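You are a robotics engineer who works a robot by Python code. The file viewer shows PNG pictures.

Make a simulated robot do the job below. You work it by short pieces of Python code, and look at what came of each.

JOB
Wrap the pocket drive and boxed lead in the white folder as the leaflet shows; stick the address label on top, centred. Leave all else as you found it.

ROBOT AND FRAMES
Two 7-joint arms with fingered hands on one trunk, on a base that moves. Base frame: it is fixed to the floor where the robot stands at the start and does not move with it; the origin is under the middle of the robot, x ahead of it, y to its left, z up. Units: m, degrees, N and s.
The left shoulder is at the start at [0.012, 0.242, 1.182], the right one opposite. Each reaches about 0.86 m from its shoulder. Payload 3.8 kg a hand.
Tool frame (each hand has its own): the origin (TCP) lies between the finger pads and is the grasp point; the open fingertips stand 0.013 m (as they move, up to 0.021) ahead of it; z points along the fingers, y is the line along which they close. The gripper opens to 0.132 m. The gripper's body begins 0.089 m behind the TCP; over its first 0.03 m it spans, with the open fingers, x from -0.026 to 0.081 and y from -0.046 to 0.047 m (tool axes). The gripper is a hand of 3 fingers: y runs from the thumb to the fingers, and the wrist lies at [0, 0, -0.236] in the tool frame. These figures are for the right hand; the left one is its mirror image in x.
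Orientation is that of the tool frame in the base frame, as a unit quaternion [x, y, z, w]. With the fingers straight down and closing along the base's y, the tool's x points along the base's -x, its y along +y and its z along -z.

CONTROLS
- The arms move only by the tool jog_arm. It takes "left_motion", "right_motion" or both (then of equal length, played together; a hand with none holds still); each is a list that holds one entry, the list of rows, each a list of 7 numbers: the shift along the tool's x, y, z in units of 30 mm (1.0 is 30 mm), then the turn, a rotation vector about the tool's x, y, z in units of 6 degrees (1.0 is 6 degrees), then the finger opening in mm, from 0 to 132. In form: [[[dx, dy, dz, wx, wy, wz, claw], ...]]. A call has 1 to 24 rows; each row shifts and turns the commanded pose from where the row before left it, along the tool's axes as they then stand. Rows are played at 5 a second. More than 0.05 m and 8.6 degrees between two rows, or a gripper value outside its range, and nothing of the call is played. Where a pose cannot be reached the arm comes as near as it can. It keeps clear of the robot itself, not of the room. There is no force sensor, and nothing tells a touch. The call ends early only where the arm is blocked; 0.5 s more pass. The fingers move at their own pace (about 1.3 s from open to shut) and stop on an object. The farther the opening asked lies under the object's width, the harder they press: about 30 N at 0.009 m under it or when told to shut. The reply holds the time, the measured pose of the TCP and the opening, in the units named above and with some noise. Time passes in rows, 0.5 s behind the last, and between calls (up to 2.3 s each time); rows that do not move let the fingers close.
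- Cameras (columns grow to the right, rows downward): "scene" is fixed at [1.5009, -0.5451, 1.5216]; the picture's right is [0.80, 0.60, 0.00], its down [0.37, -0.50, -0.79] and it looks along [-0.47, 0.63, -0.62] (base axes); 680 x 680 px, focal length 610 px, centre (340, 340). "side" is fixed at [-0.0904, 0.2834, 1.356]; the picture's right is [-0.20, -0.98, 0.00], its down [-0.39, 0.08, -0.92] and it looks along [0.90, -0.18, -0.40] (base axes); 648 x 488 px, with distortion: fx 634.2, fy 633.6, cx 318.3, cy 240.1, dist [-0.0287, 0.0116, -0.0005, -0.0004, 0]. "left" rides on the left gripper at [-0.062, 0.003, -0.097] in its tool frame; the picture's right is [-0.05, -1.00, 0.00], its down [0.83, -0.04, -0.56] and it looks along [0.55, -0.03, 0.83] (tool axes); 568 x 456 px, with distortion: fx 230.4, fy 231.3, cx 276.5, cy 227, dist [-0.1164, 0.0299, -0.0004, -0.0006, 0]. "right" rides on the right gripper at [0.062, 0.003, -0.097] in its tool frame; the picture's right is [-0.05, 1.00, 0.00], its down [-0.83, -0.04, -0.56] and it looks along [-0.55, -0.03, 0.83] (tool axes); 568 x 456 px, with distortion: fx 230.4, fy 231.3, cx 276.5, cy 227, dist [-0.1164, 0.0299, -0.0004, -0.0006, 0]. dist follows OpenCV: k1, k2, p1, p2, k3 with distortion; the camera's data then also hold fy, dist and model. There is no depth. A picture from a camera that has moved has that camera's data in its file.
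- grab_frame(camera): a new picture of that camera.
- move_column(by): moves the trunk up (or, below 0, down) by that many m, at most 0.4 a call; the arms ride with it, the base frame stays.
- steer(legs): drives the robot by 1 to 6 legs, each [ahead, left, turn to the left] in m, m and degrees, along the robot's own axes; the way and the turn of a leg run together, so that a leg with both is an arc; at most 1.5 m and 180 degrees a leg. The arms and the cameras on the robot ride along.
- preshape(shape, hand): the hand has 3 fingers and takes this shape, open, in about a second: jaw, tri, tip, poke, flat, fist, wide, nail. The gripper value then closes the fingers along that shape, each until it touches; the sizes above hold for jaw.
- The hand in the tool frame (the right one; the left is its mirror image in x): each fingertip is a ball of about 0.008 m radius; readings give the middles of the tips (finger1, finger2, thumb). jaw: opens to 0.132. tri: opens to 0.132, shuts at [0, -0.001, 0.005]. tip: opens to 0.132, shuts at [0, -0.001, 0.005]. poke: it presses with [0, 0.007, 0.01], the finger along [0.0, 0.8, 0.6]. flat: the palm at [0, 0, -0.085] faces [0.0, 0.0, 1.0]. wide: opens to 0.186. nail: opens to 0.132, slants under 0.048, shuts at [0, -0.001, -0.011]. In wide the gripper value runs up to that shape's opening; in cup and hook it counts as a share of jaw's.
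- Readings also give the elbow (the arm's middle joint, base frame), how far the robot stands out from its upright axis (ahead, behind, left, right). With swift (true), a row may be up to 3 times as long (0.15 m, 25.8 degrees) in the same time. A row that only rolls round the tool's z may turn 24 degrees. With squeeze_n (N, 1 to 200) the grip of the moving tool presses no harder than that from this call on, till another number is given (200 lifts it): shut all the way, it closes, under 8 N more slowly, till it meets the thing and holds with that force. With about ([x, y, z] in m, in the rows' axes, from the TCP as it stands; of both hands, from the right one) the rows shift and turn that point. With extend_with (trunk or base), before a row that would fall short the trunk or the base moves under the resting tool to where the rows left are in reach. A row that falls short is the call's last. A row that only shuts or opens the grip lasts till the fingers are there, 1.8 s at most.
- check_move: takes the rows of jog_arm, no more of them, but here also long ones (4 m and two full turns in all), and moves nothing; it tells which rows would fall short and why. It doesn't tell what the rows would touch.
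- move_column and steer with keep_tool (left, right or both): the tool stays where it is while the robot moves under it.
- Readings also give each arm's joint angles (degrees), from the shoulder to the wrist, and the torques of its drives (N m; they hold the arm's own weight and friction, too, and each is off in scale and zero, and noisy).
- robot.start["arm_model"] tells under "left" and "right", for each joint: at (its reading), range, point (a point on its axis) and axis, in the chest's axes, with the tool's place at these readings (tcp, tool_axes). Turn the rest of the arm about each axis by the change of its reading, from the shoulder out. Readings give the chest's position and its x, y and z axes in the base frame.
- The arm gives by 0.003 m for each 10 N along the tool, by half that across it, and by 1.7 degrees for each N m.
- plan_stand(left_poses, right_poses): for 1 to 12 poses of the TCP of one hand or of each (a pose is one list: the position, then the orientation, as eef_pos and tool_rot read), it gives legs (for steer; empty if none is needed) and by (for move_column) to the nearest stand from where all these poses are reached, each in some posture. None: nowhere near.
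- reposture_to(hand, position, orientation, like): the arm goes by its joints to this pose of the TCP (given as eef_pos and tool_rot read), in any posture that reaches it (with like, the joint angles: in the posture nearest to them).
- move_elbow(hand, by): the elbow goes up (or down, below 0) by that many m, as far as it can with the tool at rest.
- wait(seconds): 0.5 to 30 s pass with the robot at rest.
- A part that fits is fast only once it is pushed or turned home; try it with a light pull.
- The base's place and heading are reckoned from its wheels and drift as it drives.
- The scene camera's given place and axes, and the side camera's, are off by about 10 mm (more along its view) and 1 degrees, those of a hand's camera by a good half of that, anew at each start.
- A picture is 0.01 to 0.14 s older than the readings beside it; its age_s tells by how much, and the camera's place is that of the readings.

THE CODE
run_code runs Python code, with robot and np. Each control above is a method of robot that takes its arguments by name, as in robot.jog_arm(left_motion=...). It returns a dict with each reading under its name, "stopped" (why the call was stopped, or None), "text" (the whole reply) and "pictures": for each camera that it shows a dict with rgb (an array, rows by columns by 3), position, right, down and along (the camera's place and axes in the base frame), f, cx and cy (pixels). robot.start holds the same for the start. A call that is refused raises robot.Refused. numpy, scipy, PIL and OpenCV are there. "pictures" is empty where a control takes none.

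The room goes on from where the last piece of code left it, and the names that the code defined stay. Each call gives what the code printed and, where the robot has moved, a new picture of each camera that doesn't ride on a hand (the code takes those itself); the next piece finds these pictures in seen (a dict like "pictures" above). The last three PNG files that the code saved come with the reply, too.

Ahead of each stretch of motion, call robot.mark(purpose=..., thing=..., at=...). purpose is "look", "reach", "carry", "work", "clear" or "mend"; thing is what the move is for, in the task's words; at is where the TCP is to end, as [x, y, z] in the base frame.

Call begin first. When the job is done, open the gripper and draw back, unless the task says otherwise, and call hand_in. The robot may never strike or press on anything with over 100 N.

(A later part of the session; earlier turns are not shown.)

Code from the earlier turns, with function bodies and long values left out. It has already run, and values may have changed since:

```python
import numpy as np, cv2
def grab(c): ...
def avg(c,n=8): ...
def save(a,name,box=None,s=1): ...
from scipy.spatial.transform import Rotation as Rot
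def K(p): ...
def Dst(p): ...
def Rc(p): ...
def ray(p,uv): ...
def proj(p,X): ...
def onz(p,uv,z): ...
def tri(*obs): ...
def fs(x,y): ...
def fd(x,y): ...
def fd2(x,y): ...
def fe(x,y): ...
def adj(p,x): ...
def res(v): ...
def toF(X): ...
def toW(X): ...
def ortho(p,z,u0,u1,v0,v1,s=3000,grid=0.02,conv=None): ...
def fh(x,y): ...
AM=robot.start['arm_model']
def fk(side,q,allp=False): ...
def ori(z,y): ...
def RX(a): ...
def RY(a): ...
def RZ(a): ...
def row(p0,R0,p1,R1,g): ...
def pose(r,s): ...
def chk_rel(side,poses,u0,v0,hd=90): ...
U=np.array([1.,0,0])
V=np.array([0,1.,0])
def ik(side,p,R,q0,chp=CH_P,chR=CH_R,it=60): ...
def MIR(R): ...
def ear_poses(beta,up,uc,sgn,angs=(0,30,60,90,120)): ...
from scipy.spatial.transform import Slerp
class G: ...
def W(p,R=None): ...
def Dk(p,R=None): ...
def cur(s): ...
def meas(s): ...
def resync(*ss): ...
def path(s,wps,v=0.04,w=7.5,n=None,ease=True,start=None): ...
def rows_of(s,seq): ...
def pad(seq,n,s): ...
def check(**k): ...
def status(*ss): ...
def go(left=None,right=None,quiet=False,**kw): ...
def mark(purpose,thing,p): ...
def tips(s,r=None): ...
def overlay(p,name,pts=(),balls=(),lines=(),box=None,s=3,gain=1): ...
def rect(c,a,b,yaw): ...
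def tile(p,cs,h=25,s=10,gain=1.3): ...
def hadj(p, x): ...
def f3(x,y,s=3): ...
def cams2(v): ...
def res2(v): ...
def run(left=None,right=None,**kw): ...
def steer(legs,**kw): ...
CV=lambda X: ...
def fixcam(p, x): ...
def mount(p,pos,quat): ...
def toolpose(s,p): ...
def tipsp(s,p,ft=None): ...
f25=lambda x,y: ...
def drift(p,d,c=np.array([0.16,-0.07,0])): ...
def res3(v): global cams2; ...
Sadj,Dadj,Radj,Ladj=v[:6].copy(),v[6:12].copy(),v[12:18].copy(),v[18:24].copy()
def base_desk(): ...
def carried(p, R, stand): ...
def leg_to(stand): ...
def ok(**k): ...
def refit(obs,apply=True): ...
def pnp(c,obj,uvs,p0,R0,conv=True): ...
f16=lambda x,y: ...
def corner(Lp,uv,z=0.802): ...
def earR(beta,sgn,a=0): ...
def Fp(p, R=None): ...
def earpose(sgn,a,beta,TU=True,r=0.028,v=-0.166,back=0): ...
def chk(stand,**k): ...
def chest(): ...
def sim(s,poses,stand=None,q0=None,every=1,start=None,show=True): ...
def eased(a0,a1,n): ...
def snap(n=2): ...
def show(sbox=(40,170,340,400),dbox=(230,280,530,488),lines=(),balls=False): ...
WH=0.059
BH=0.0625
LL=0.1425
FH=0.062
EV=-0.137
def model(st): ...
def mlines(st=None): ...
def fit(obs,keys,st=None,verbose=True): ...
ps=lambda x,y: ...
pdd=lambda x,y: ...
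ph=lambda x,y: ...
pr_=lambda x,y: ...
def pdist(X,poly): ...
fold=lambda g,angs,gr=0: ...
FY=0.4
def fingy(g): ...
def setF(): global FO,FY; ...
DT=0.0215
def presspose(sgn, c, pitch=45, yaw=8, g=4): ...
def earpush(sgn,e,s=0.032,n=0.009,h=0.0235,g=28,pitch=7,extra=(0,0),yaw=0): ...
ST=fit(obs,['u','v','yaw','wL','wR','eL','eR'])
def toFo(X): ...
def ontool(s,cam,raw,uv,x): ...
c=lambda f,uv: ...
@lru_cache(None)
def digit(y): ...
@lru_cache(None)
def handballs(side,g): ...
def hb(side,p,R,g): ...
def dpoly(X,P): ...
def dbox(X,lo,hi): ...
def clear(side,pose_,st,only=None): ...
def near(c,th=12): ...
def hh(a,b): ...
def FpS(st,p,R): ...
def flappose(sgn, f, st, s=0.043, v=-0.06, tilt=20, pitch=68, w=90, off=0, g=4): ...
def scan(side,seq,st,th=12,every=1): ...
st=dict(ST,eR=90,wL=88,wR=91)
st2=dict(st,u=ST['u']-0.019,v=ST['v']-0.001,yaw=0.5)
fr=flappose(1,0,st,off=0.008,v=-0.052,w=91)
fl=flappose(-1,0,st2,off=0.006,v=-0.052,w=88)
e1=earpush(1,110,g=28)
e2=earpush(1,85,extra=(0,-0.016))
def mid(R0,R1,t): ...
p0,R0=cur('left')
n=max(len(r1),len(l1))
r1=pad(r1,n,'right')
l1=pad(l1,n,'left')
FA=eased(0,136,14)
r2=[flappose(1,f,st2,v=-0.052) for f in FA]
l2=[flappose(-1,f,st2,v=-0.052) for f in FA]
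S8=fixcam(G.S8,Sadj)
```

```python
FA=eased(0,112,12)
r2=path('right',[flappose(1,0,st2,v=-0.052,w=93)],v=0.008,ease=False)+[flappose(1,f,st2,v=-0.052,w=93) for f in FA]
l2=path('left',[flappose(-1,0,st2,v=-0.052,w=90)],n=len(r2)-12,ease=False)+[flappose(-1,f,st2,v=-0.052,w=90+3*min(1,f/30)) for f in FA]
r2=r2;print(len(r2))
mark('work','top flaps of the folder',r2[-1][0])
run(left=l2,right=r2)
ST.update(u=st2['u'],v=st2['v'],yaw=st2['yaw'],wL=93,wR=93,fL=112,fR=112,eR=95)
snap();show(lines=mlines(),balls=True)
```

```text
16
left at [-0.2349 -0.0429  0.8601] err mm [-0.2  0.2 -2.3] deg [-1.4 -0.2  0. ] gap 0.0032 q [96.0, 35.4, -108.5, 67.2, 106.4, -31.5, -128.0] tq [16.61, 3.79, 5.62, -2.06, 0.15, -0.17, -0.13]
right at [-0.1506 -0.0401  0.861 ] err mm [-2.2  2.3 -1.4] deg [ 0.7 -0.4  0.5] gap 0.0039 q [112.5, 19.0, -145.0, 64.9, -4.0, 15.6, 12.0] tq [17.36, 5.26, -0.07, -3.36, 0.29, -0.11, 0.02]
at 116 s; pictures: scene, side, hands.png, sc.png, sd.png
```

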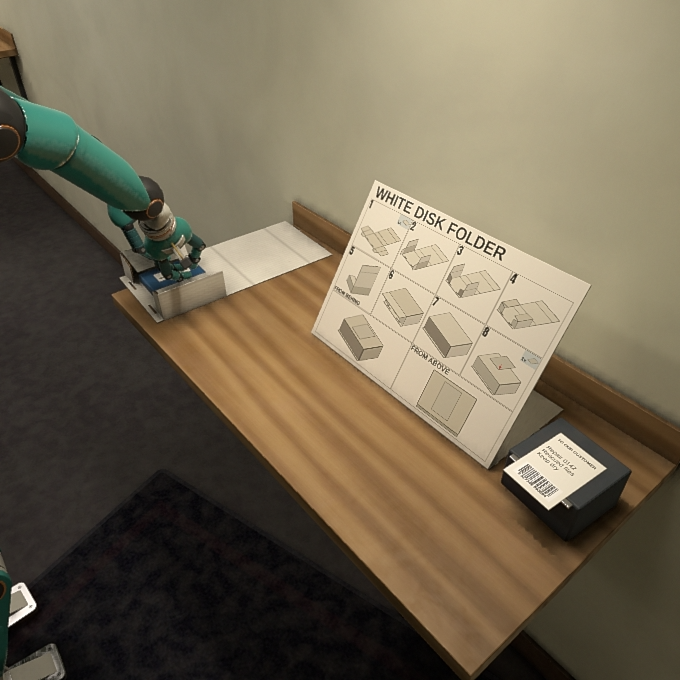

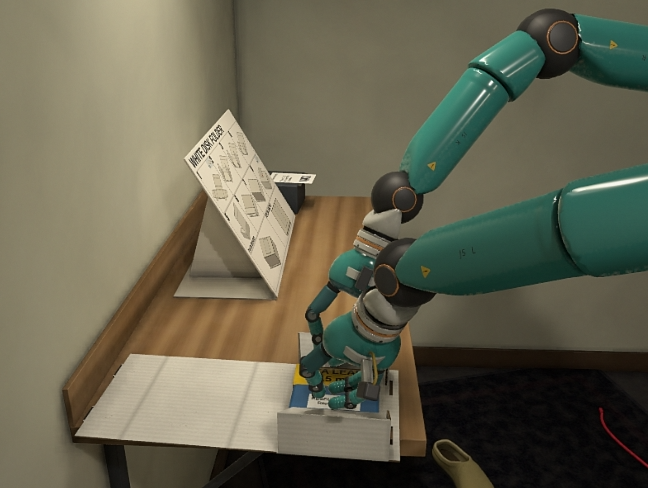

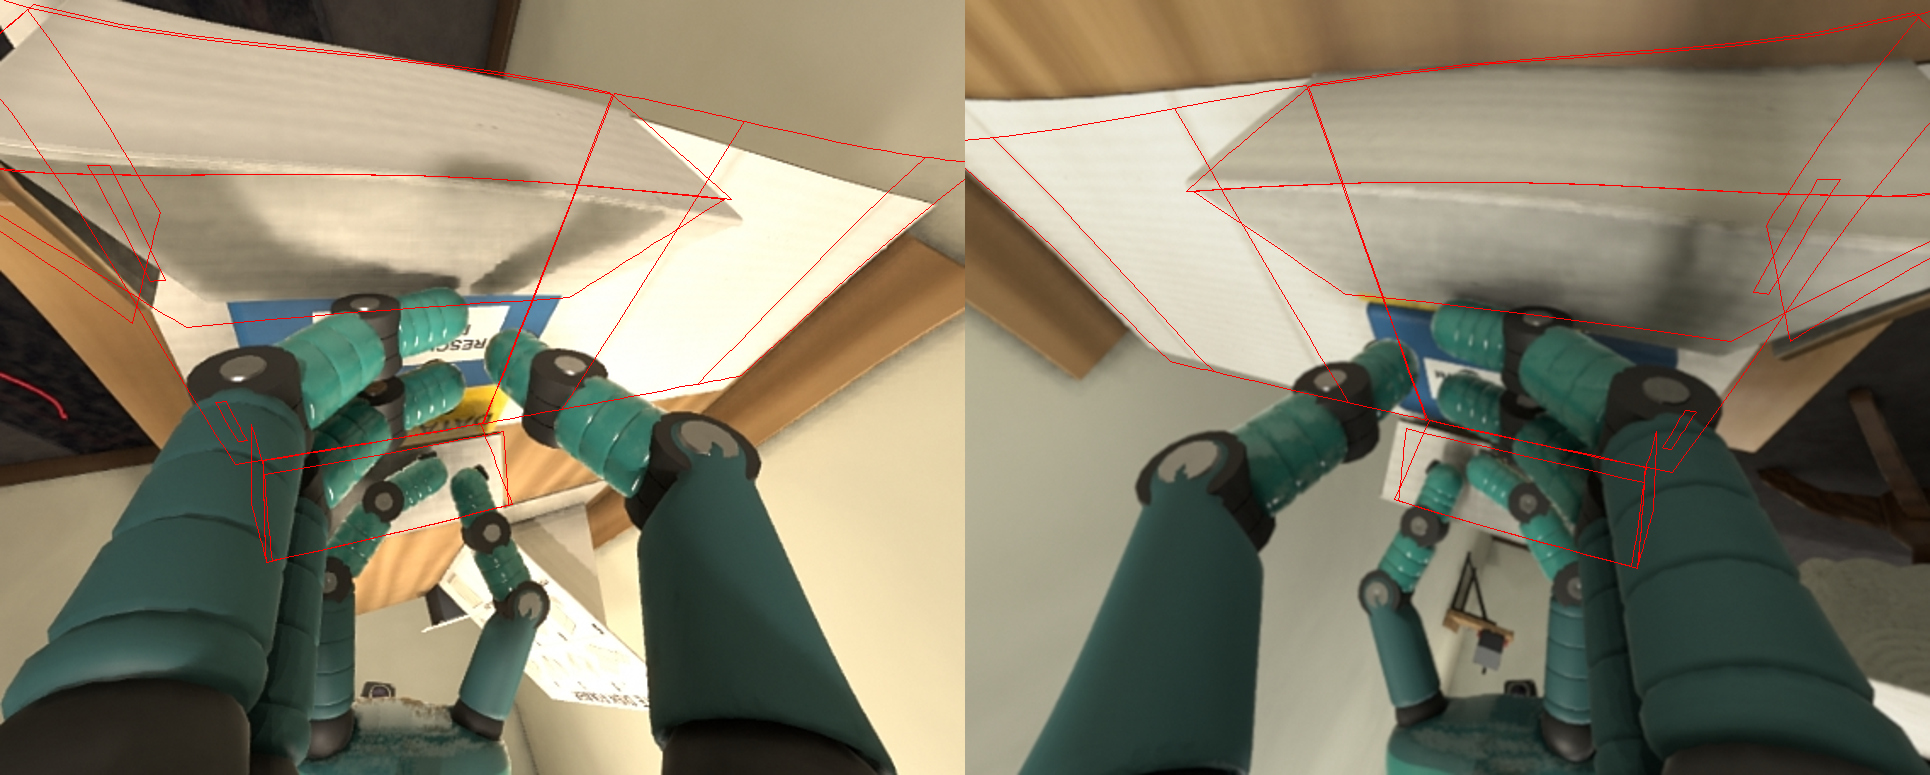

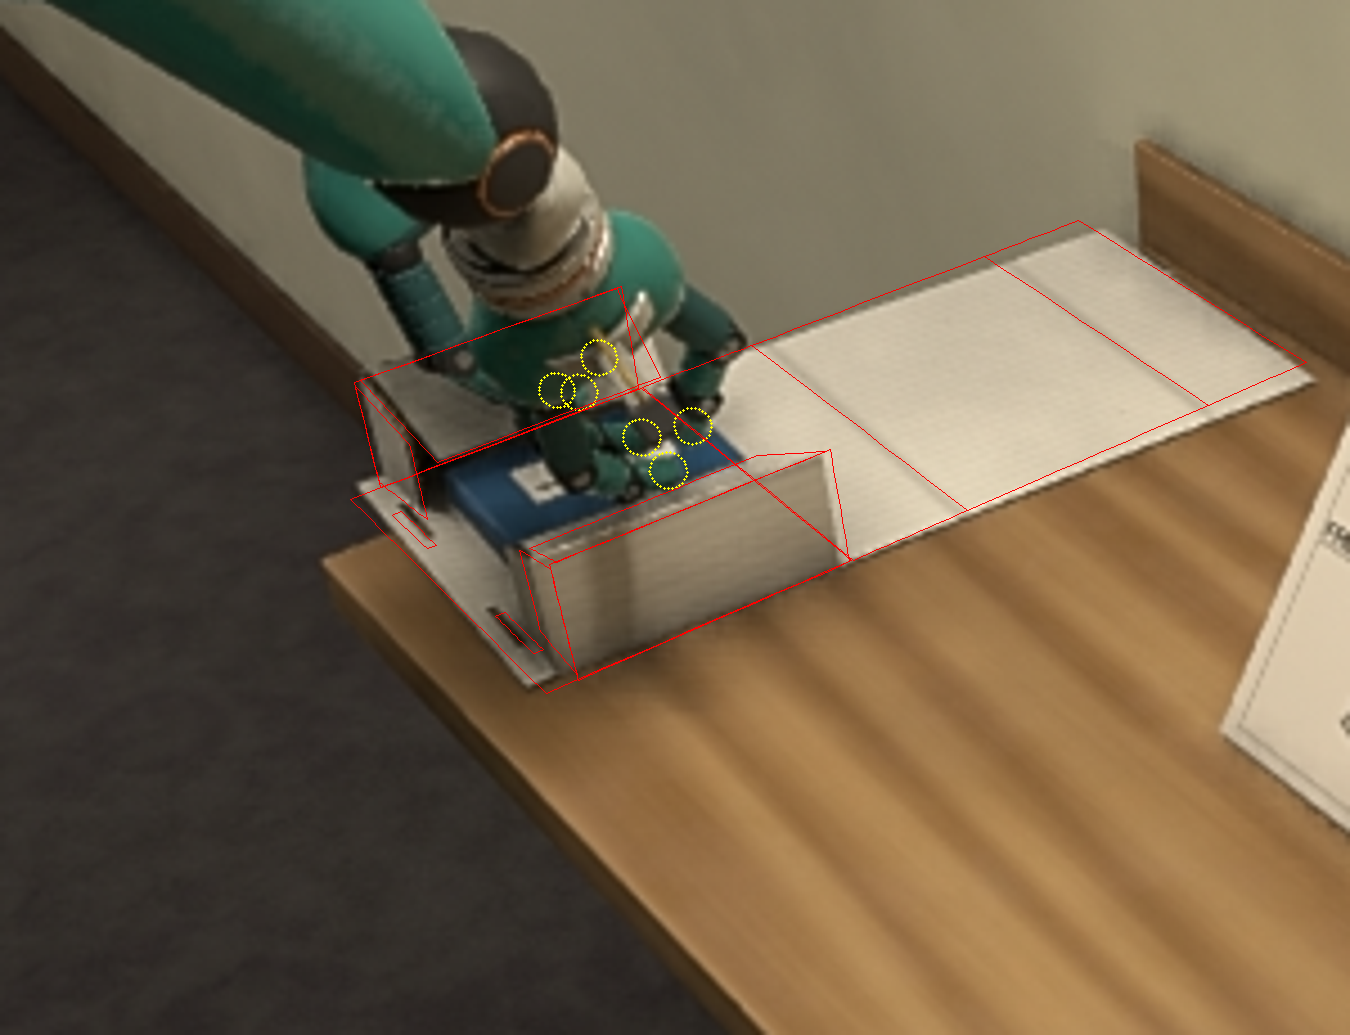

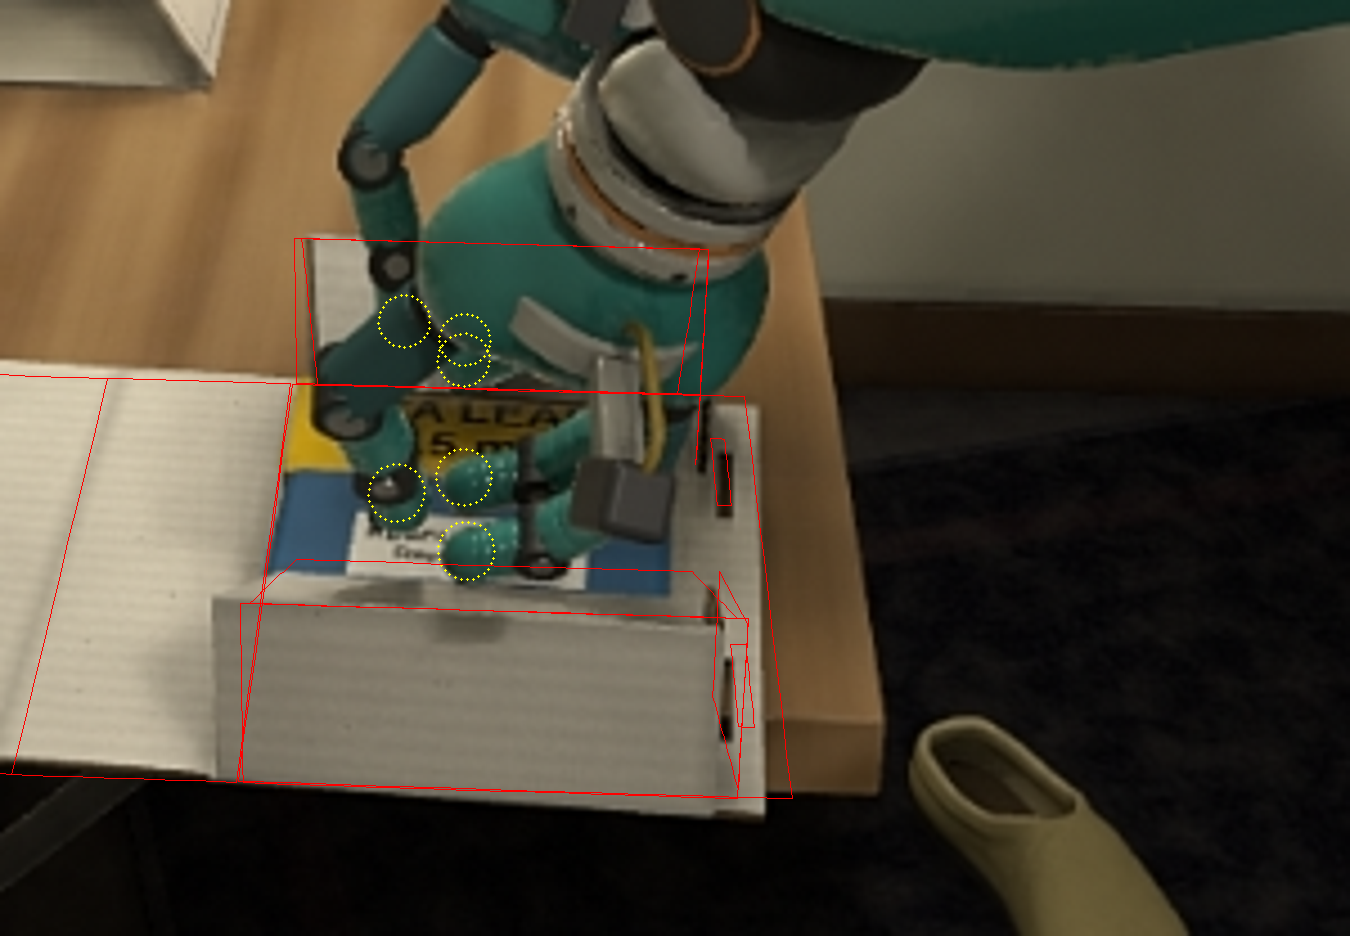

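```python
def OB(S=(),D=(),L=(),R=()):
    return [(G.Sc,k,c(ps,uv)) for k,uv in S]+[(G.Dc,k,c(pdd,uv)) for k,uv in D]+[(G.Lc,k,c(ph,uv)) for k,uv in L]+[(G.Rc,k,c(pr_,uv)) for k,uv in R]
ST=fit(OB(S=[('bRf',(528,685)),('bLf',(356,484)),('f1R',(1315,379)),('f1L',(1103,229)),('Rw1b',(826,453)),('Rw0b',(841,563))],
 D=[('bLf',(765,816)),('bRf',(759,407)),('Lw1b',(213,597)),('Lw1f',(723,622)),('Rw1b',(308,236)),('Lw0b',(217,777))],
 L=[('Lw1b',(743,218)),('Lf1b',(557,296)),('Lf1f',(205,302)),('Lw0b',(630,115)),('Rf1b',(505,432))],
 R=[('Rw1b',(1186,182)),('Rf1b',(1352,293)),('Rf1f',(1722,352)),('Rw0b',(1312,75)),('Lf1b',(1395,420)),('Lw1b',(1381,497))]),['u','v','yaw','wL','wR','fL','fR'])
setF()
for s in('left','right'): print(near(clear(s,(*meas(s),4),ST)))
for s,k in(('left','L'),('right','R')):
    T=np.array([toFo(Dk(t)) for t in tips(s)]);print(np.round(T,4))
show(lines=mlines())
```

```text
{'u': -0.1897, 'v': 0.012, 'yaw': -2.8, 'wL': 94.6, 'wR': 93.1, 'fL': 113.9, 'fR': 112.0} rms 2.3 [ 1.2  0.7  1.3  0.6  1.7 -0.2  1.4 -0.3  0.3  0.   1.2  0.6 -0.6 -0.6 -1.3  0.1 -0.3 -1.  -1.2  0.9 -1.3 -0.2 -0.7 -0.4 -1.3 -0.7 11.1 -0.7 -0.7  0.8 -2.2
 -6.5 -1.3  0.3  0.9  0.  -5.4 -2.  -0.5  0.5  2.5 -0.1  1.8 -0.5 -0.2 -2.4]
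{'fL': (0.6, 'f+Dtip')}
{'fR': (-0.8, 'f+Dtip')}
[[-0.0501 -0.066   0.0459]
 [-0.0276 -0.0634  0.0549]
 [-0.0431 -0.0453  0.0594]]
[[ 0.0504 -0.057   0.049 ]
 [ 0.0287 -0.0583  0.0558]
 [ 0.0411 -0.0386  0.0605]]
at 116 s; pictures: hands.png, sc.png, sd.png
```

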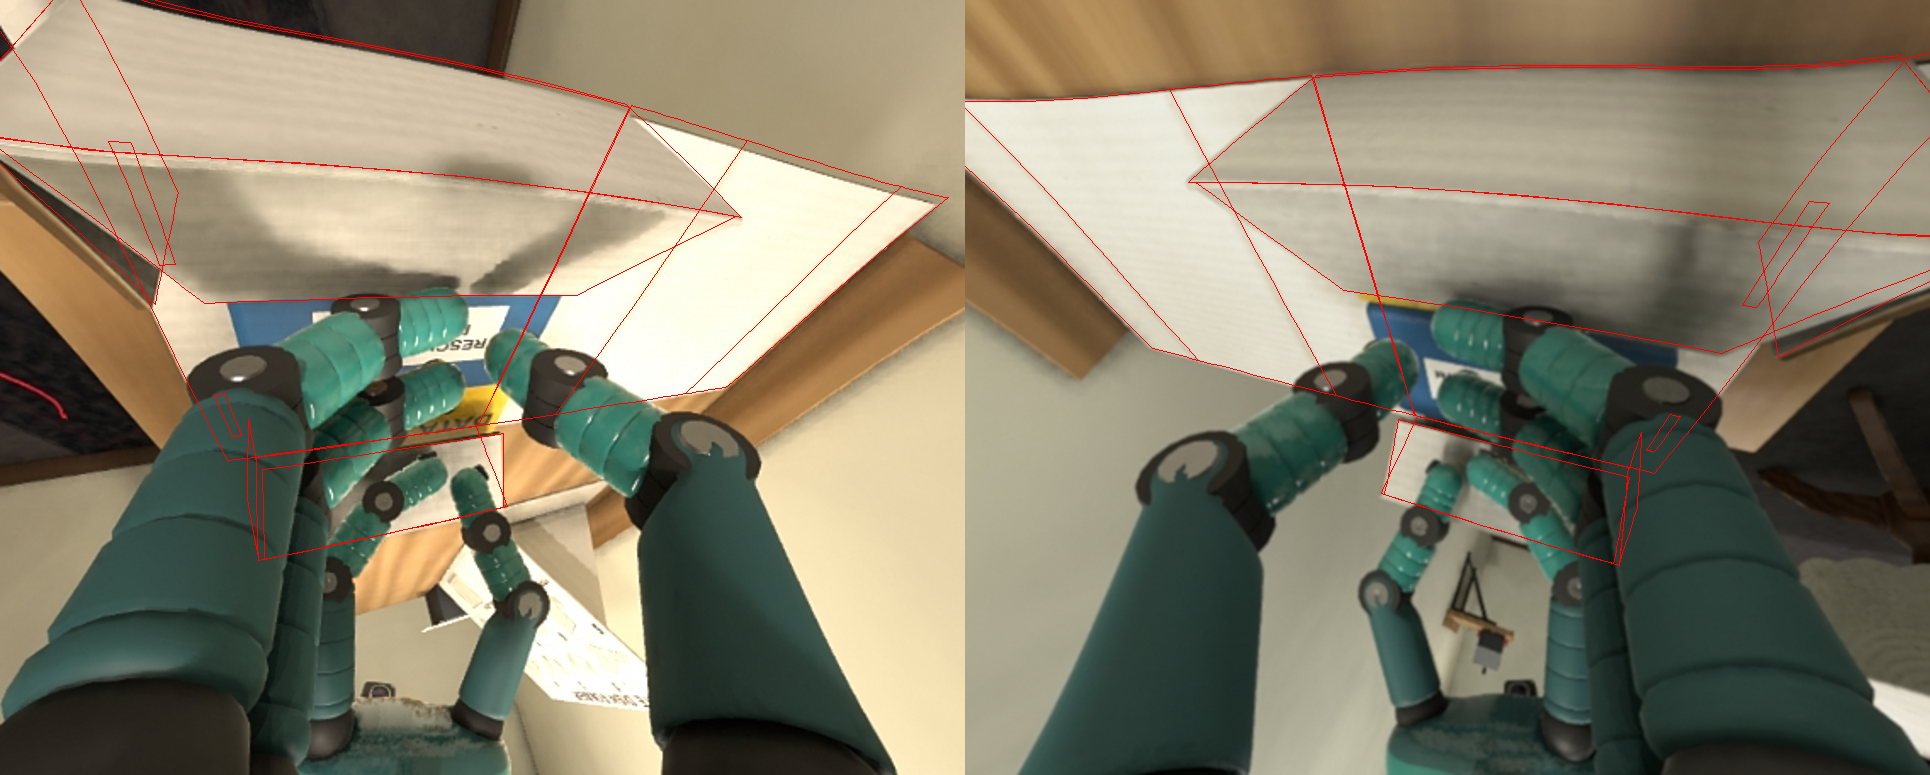

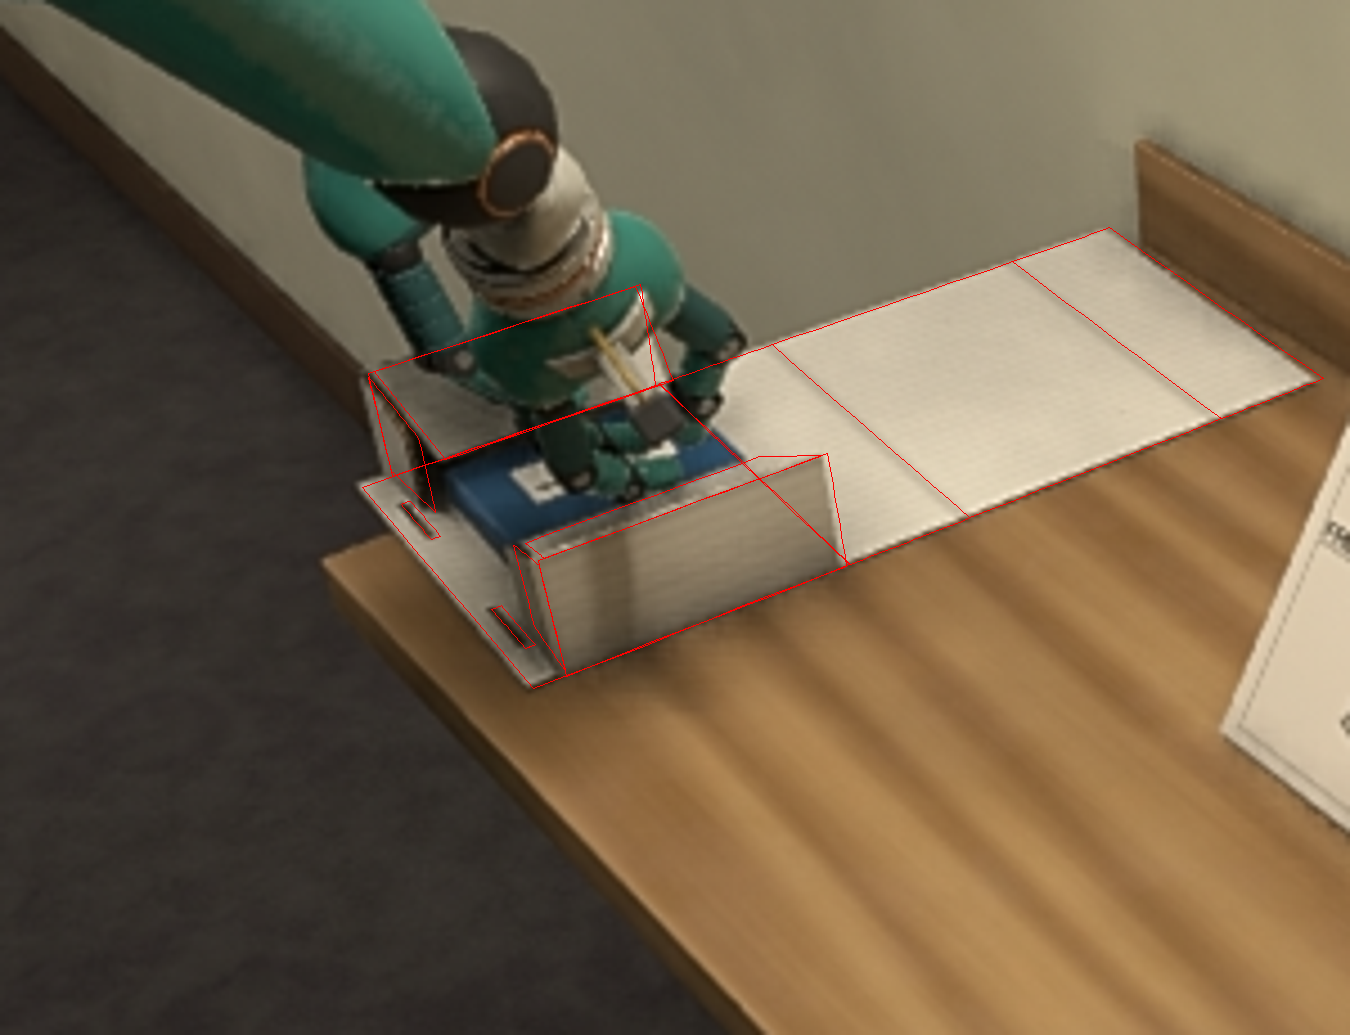

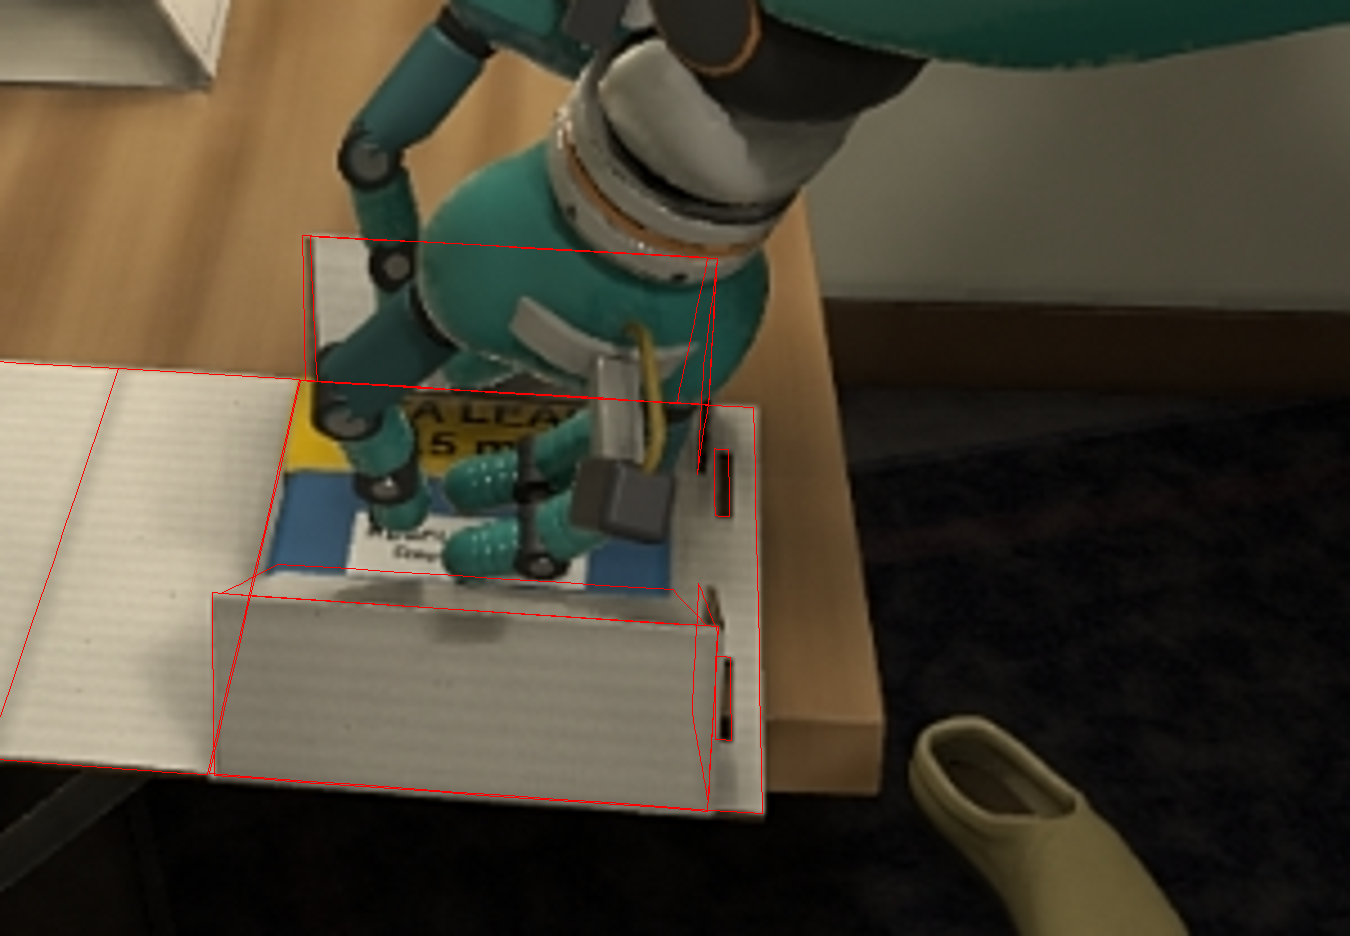

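```python
def about(p,Q,o,ax,deg): return o+Rot.from_rotvec(ax*np.radians(deg)).as_matrix()@(p-o)
def flapmore(side,d):
    k=side[0].upper();sg=1 if side=='right' else -1;pts=model(ST)[0];p,R=cur(side);pm,Rm=meas(side)
    X,r,N=hb(side,pm,Rm,4);t=X[N.index('f+Dtip')]
    ax=RZ(FY)@V*(-sg);t2=about(t,None,pts[k+'f0b'],ax,d)
    return (p+t2-t,R,4)
dl=eased(0,134-ST['fL'],5);dr=eased(0,135-ST['fR'],5)
l3=[flapmore('left',d) for d in dl];r3=[flapmore('right',d) for d in dr]
print(l3[-1][0]-cur('left')[0],r3[-1][0]-cur('right')[0])
print(near(clear('left',l3[-1],dict(ST,fL=134))),near(clear('right',r3[-1],dict(ST,fR=135))))
lb=[flapmore('left',d) for d in(8,-8,-24)];rb=[flapmore('right',d) for d in(8,-8,-24)]
run(left=l3,right=r3)
ST.update(fL=134,fR=135)
snap();show(lines=mlines())
```

```text
[-0.0065  0.0003 -0.0138] [ 0.0077 -0.0004 -0.0162]
{'fL': (2.2, 'f+Dtip'), 'drive': (6.6, 'f+Dtip')} {'wR': (7.9, 'f+P'), 'fR': (-1.4, 'f+Dtip')}
left at [-0.2382 -0.0444  0.8474] err mm [ 2.9 -1.6 -1.1] deg [-1.5 -0.5 -0.1] gap 0.0039 q [94.9, 35.1, -109.3, 66.5, 107.6, -30.1, -129.4] tq [12.0, 6.57, 1.63, -3.77, -0.54, -1.08, -0.22]
right at [-0.1415 -0.0408  0.8477] err mm [-0.7  2.   1.6] deg [ 0.7 -0.3  0.5] gap 0.0039 q [110.1, 19.3, -144.4, 64.0, -4.5, 14.9, 11.0] tq [16.05, 5.69, -0.86, -3.07, 0.08, -0.13, -0.01]
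at 117 s; pictures: scene, side, hands.png, sc.png, sd.png
```

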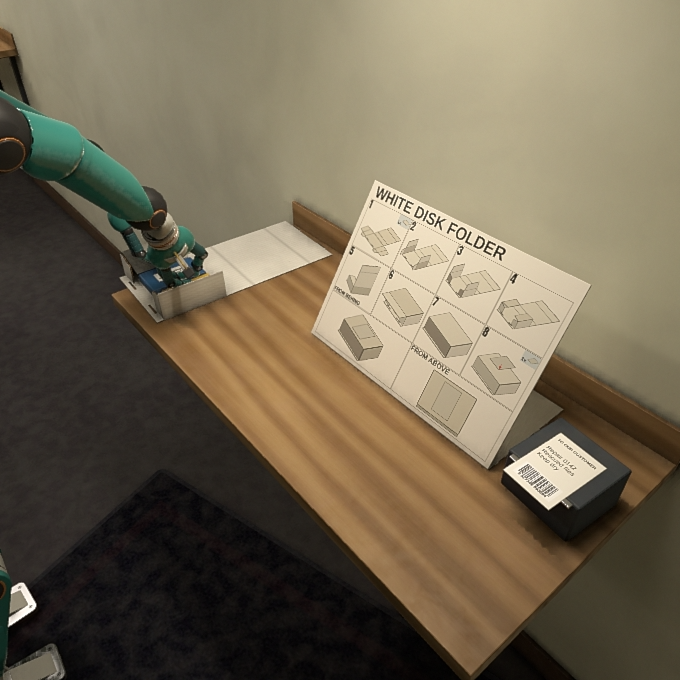

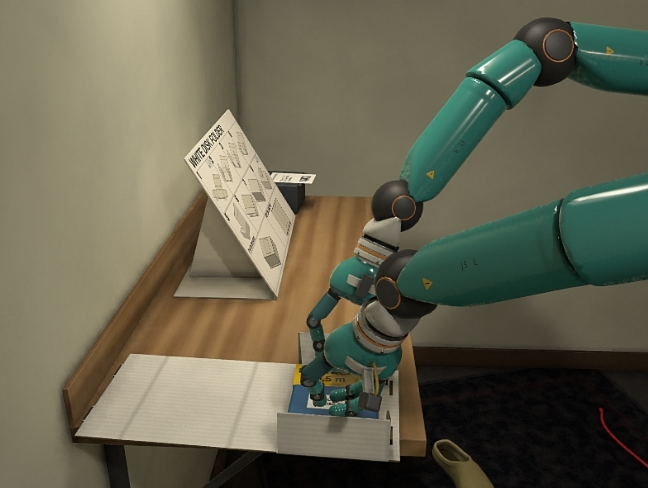

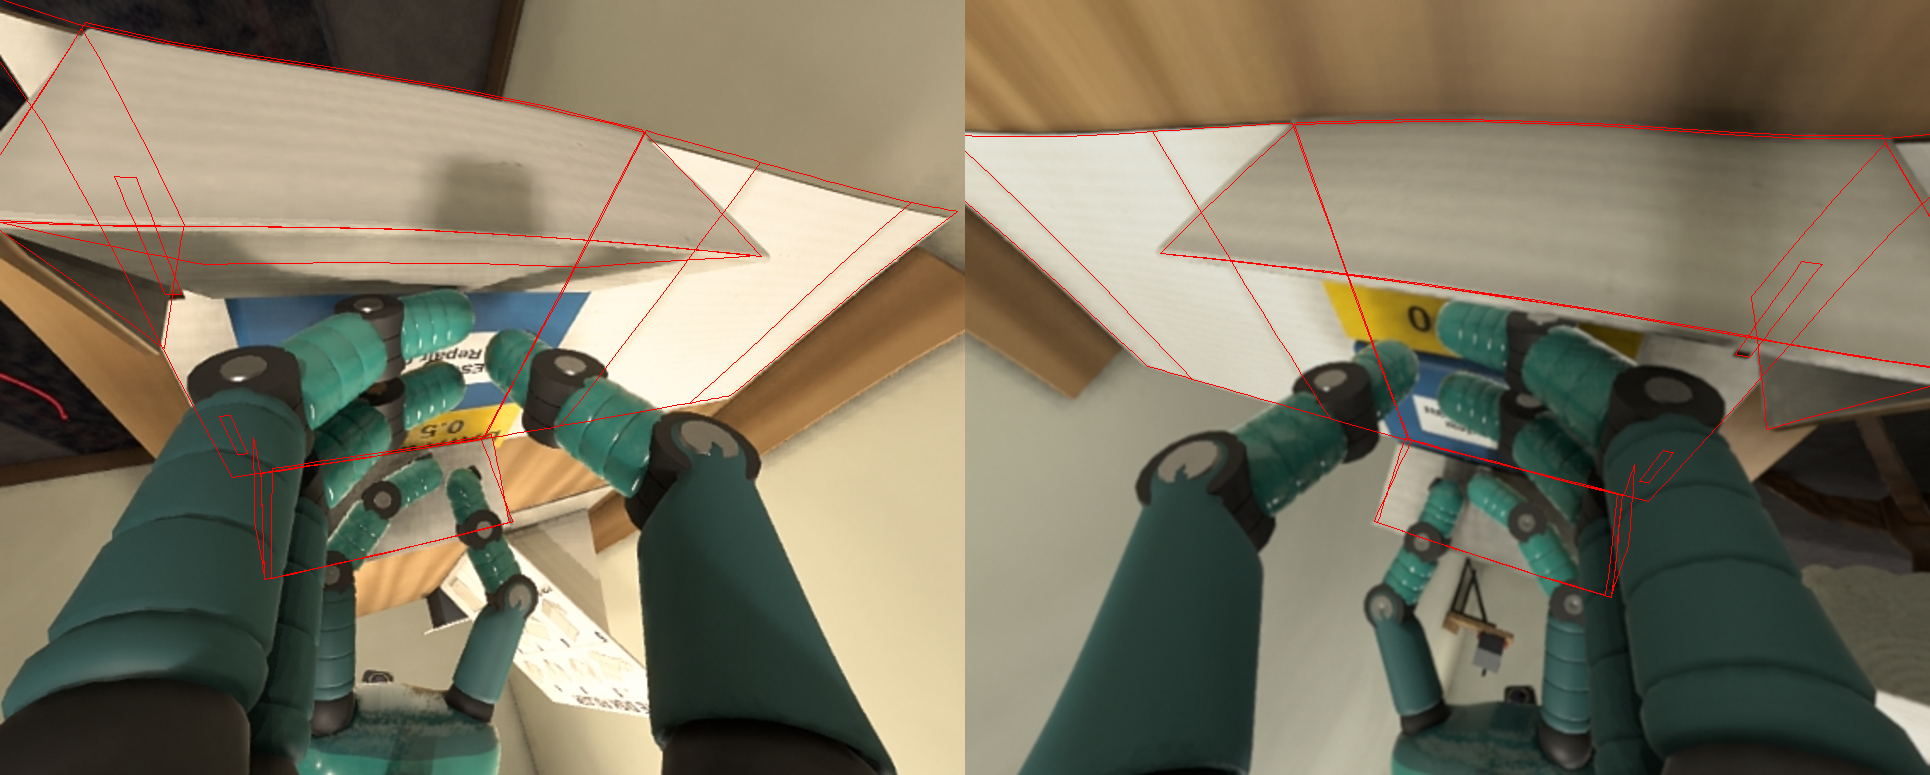

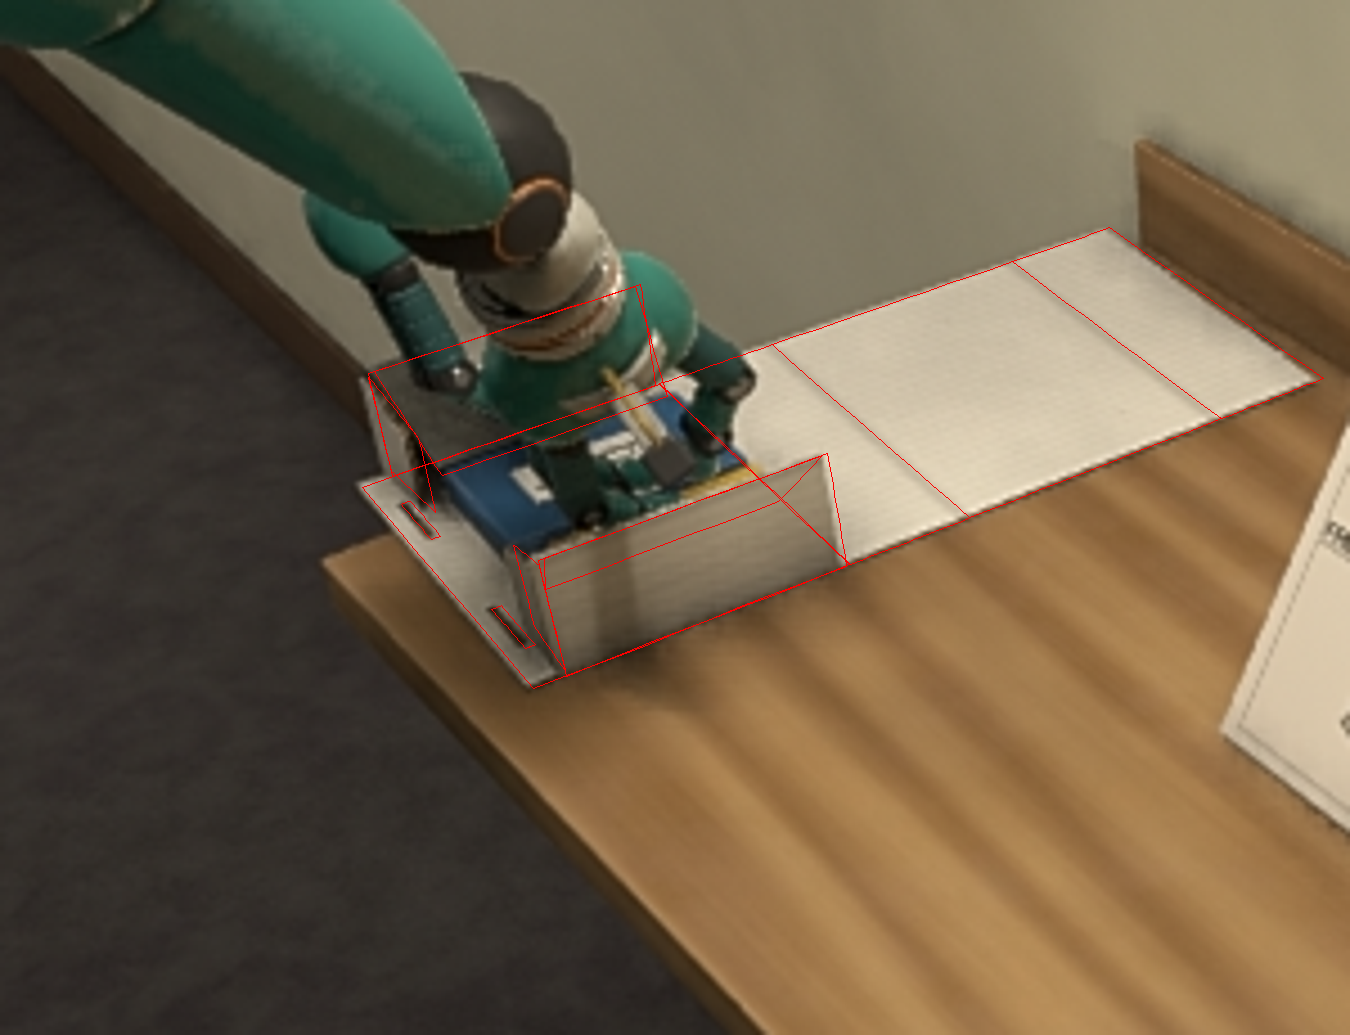

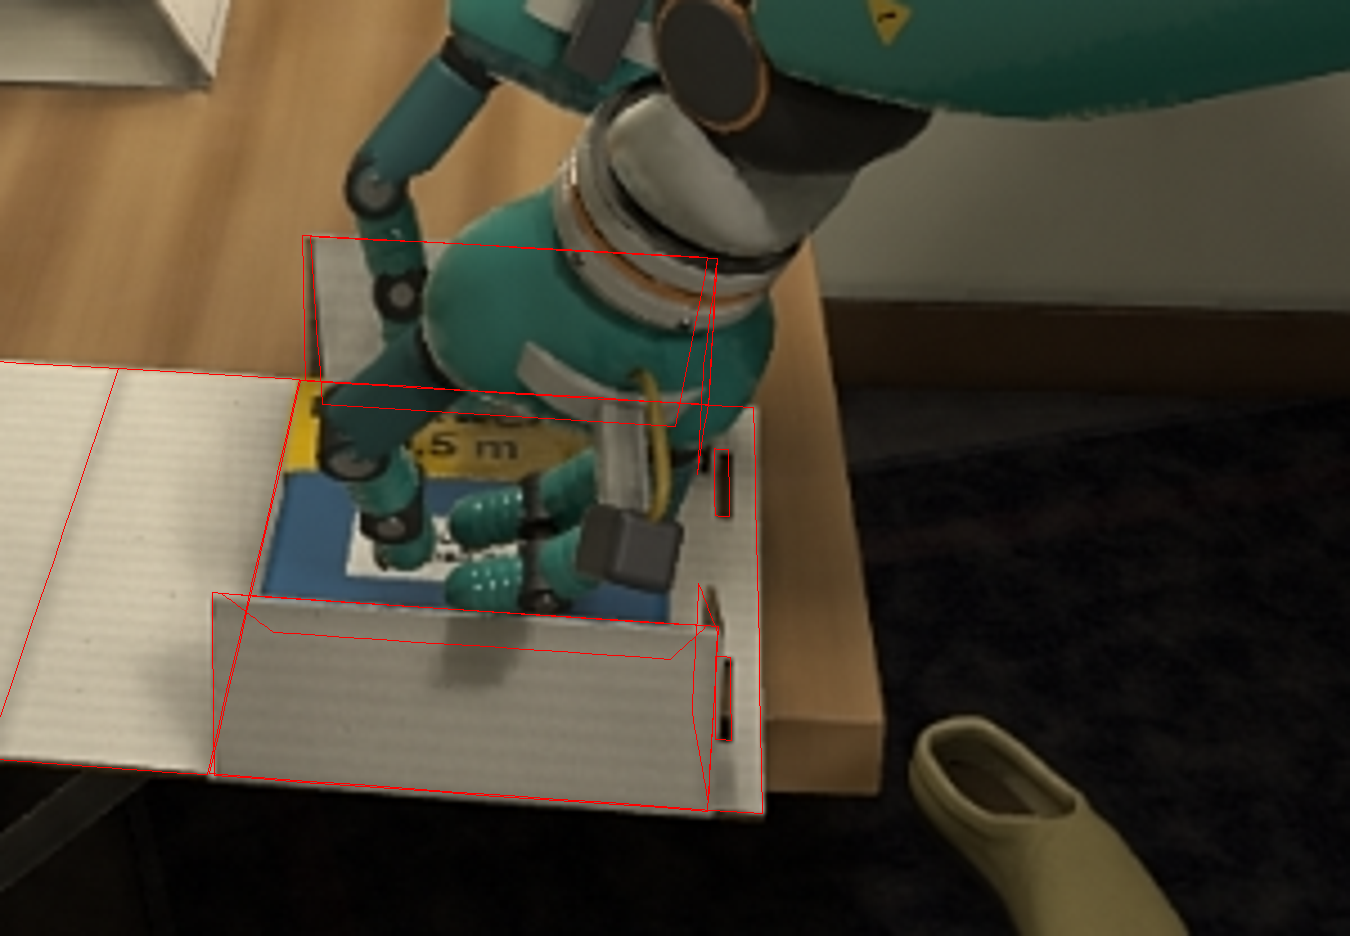

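```python
ST.update(fL=86,fR=88,wL=90,wR=91);setF()
print(BH,LL,FH,WH,EV)
def wrap(b,l,opt,uin,pitch,st=None,s=0.075,db=0.05,gapb=0.004,yaw=0,g=None,off=0,roll=0):
    """left hand from the left side: one digit on the lid, the other behind the back wall"""
    st=dict(st or ST,b=b,l=l,f=0);br=np.radians(b);th=np.radians(b+l)
    e=lambda a:np.array([0,np.cos(a),np.sin(a)]);nn=lambda a:np.array([0,np.sin(a),-np.cos(a)])
    o=np.array([0,0.0015,0]);P=o+BH*e(br)+s*e(th)+(0.0095+off)*nn(th);Bk=o+db*e(br)+(0.0095+gapb+(0.004 if opt=='A' else 0))*nn(br)
    y=(Bk-P) if opt=='A' else (P-Bk)
    g=g or (np.linalg.norm(y)-0.016)*1000
    z=RZ(yaw)@RY(pitch)@U;Q=ori(z,RX(roll)@y)
    if opt=='A': t=np.array([0,-fingy(g),0.005])
    else: t=min([np.array([x,fingy(g),0.005]) for x in(0.012,-0.012)],key=lambda t:(Q@t)@nn(th))
    p=P+[uin,0,0]-Q@t
    return (*FpS(st,p,Q),float(g))
KEY=[(0,0,-0.083,3),(15,8,-0.083,5),(35,20,-0.08,8),(60,35,-0.068,12),(80,48,-0.052,16),(90,60,-0.042,20),(90,87,-0.04,22)]
for opt in'AB':
    print(opt)
    for b,l,uin,pt in KEY:
        w_=wrap(b,l,opt,uin,pt);print(b,l,np.round(w_[0],3),round(w_[2]),near(clear('left',w_,dict(ST,b=b,l=l)),10))
```

```text
0.0625 0.1425 0.062 0.059 -0.137
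A
0 0 [-0.273  0.111  0.788] 72 {'b': (-5.3, 'f-D'), 'l': (-2.5, 'thD'), 'desk': (5.9, 'thDtip')}
15 8 [-0.275  0.111  0.818] 74 {'b': (-4.9, 'f-D'), 'l': (-2.8, 'thD')}
35 20 [-0.276  0.094  0.855] 77 {'b': (-4.5, 'f-D'), 'l': (-3.1, 'thM')}
60 35 [-0.271  0.055  0.885] 79 {'b': (-3.0, 'f-Dtip'), 'l': (-1.3, 'thM')}
80 48 [-0.257  0.017  0.891] 81 {'b': (0.3, 'f-Dtip'), 'l': (0.0, 'thDtip')}
90 60 [-0.247 -0.004  0.885] 81 {'wL': (8.9, 'f-M'), 'b': (2.7, 'f-Dtip'), 'l': (-0.0, 'thDtip')}
90 87 [-0.24  -0.012  0.868] 79 {'fL': (3.8, 'thDtip'), 'b': (5.2, 'f-Dtip'), 'l': (-0.0, 'thDtip')}
B
0 0 [-0.274  0.112  0.778] 72 {'l': (-2.2, 'f+D'), 'desk': (5.9, 'f+Dtip')}
15 8 [-0.275  0.115  0.809] 73 {'l': (-2.5, 'f+D')}
35 20 [-0.277  0.103  0.85 ] 75 {'l': (-2.8, 'f+M')}
60 35 [-0.27   0.065  0.886] 77 {'l': (-1.0, 'f+M')}
80 48 [-0.255  0.025  0.897] 78 {'l': (0.0, 'f+Dtip')}
90 60 [-0.243  0.001  0.894] 78 {'l': (0.0, 'f+Dtip')}
90 87 [-0.236 -0.011  0.878] 76 {'fL': (3.9, 'f+Dtip'), 'b': (7.9, 'thDtip'), 'l': (0.0, 'f+Dtip')}
at 117 s; pictures: none, as the robot has not moved
```

```python
def lchain(opt,stand):
    w0=wrap(0,0,opt,-0.083,3);hov=(w0[0]+[-0.07,-0.05,0.06],w0[1])
    pre=[(cur('left')[0]+[-0.02,0,0.06],cur('left')[1]),carried(*hov,stand)]
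    seq=[carried(*w0[:2],stand)]+[carried(*wrap(b,l,opt,u_,pt)[:2],stand) for b,l,u_,pt in KEY[1:]]
    return pre+seq
def rchain(stand,yaw=8,p1=25,p2=40):
    a=presspose(1,[-0.008,-0.11,DT+0.008],pitch=p1,yaw=yaw);hov=(a[0]+[0,-0.09,0.05],a[1])
    b=presspose(1,[-0.03,-0.186,0.088],pitch=p2,yaw=yaw);d=presspose(1,[-0.03,-0.1505,0.02],pitch=p2,yaw=yaw)
    return [(cur('right')[0]+[0.01,0,0.06],cur('right')[1])]+[carried(*x[:2],stand) for x in(hov,a,b,d)]
import io,contextlib
def evalchain(side,seq):
    qs=np.array(sim(side,seq,show=False));rg=np.array(AM[side]['range']);cp,cR=chest()
    m=np.minimum(qs-rg[:,0],rg[:,1]-qs);err=[np.linalg.norm(cp+cR@fk(side,q)[0]-W(x[0])) for q,x in zip(qs,seq)]
    return qs,m,max(err)
for stand in[(-0.48,-0.47,42),(-0.50,-0.42,35),(-0.42,-0.48,55),(-0.55,-0.45,35),(-0.36,-0.50,65)]:
    print(stand)
    for opt in'AB':
        qs,m,e=evalchain('left',lchain(opt,stand));print(' L',opt,'err %.3f'%e,'min margins',m[1:].min(0).round(),qs[2].round(),qs[-1].round())
    qs,m,e=evalchain('right',rchain(stand));print(' R err %.3f'%e,m[1:].min(0).round(),qs[2].round(),qs[-1].round())
```

```text
(-0.48, -0.47, 42)
 L A err 0.002 min margins [72. 35. 89. 33. 66. 41.  0.] [  24.   12.   35.   57.   91.  -74. -172.] [  34.   70.  -58.  111.  -24.   -4. -168.]
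 L B err 0.007 min margins [94. 70. 42. 32.  0. 52.  0.] [  51.   53. -104.   54. -116.  -63.  -72.] [  35.   70.  -57.  112. -164.    5. -172.]
 R err 0.000 [ 72.  57.  35.  18. 139.  73. 153.] [  77.   36. -103.  103.  -24.  -34.   19.] [  89.   34. -111.  112.    2.  -38.    9.]
(-0.5, -0.42, 35)
 L A err 0.000 min margins [ 65.  72.  80.  22. 125.  76.  21.] [ 18.  57. -48.  75.  29.  39. -71.] [  35.   75.  -67.  121.  -39.  -21. -151.]
 L B err 0.029 min margins [74. 70. 32. 21.  0. 49.  0.] [  50.   61. -109.   73. -102.  -64.  -90.] [  21.   69.  -47.  123. -164.   19. -172.]
 R err 0.000 [ 72.  60.  34.  16. 136.  79. 158.] [  74.   39. -100.  105.  -26.  -27.   14.] [  88.   37. -112.  114.   -1.  -34.    6.]
(-0.42, -0.48, 55)
 L A err 0.003 min margins [ 82.  37. 118.  38.  66.  36.   0.] [  35.   15.   29.   40.   91.  -79. -172.] [  21.   46.  -26.  103.   89.  -34. -172.]
 L B err 0.007 min margins [109.  63.  46.  32.   0.  47.   0.] [  54.   40. -101.   34. -133.  -68.  -56.] [  50.   67.  -72.  105. -164.   -6. -172.]
 R err 0.000 [ 78.  60.  30.   8. 139.  48. 148.] [  78.   38. -110.  114.  -22.  -56.   24.] [  84.   37. -109.  121.    2.  -57.   13.]
(-0.55, -0.45, 35)
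 L A err 0.000 min margins [ 85.  75.  79.  32. 111.  70.  18.] [ 34.  55. -67.  63.  43.  45. -73.] [  42.   70.  -68.  111.  -32.  -16. -154.]
 L B err 0.020 min margins [88. 75. 36. 31.  0. 54.  0.] [  53.   54. -108.   60. -104.  -61.  -81.] [  34.   67.  -55.  113. -164.   15. -172.]
 R err 0.000 [ 69.  59.  32.  27. 140.  90. 161.] [ 72.  38. -94.  94. -24. -15.  11.] [  91.   36. -112.  103.   -0.  -23.    8.]
(-0.36, -0.5, 65)
 L A err 0.012 min margins [ 89.  39. 122.   9.  66.  29.   0.] [  51.   20.   25.   11.   91.  -83. -172.] [  24.   32.  -14.   94.   89.  -56. -172.]
 L B err 0.017 min margins [ 91.  40. 123.   8.  72.  29.   0.] [  51.   20.   24.   10.  -88.   83. -172.] [  25.   33.  -15.   95.  -91.   56. -172.]
 R err 0.000 [ 80.  56.  28.   5. 145.  27. 144.] [  80.   34. -114.  117.  -16.  -71.   28.] [  83.   33. -108.  123.    5.  -71.   18.]
at 117 s; pictures: none, as the robot has not moved
```

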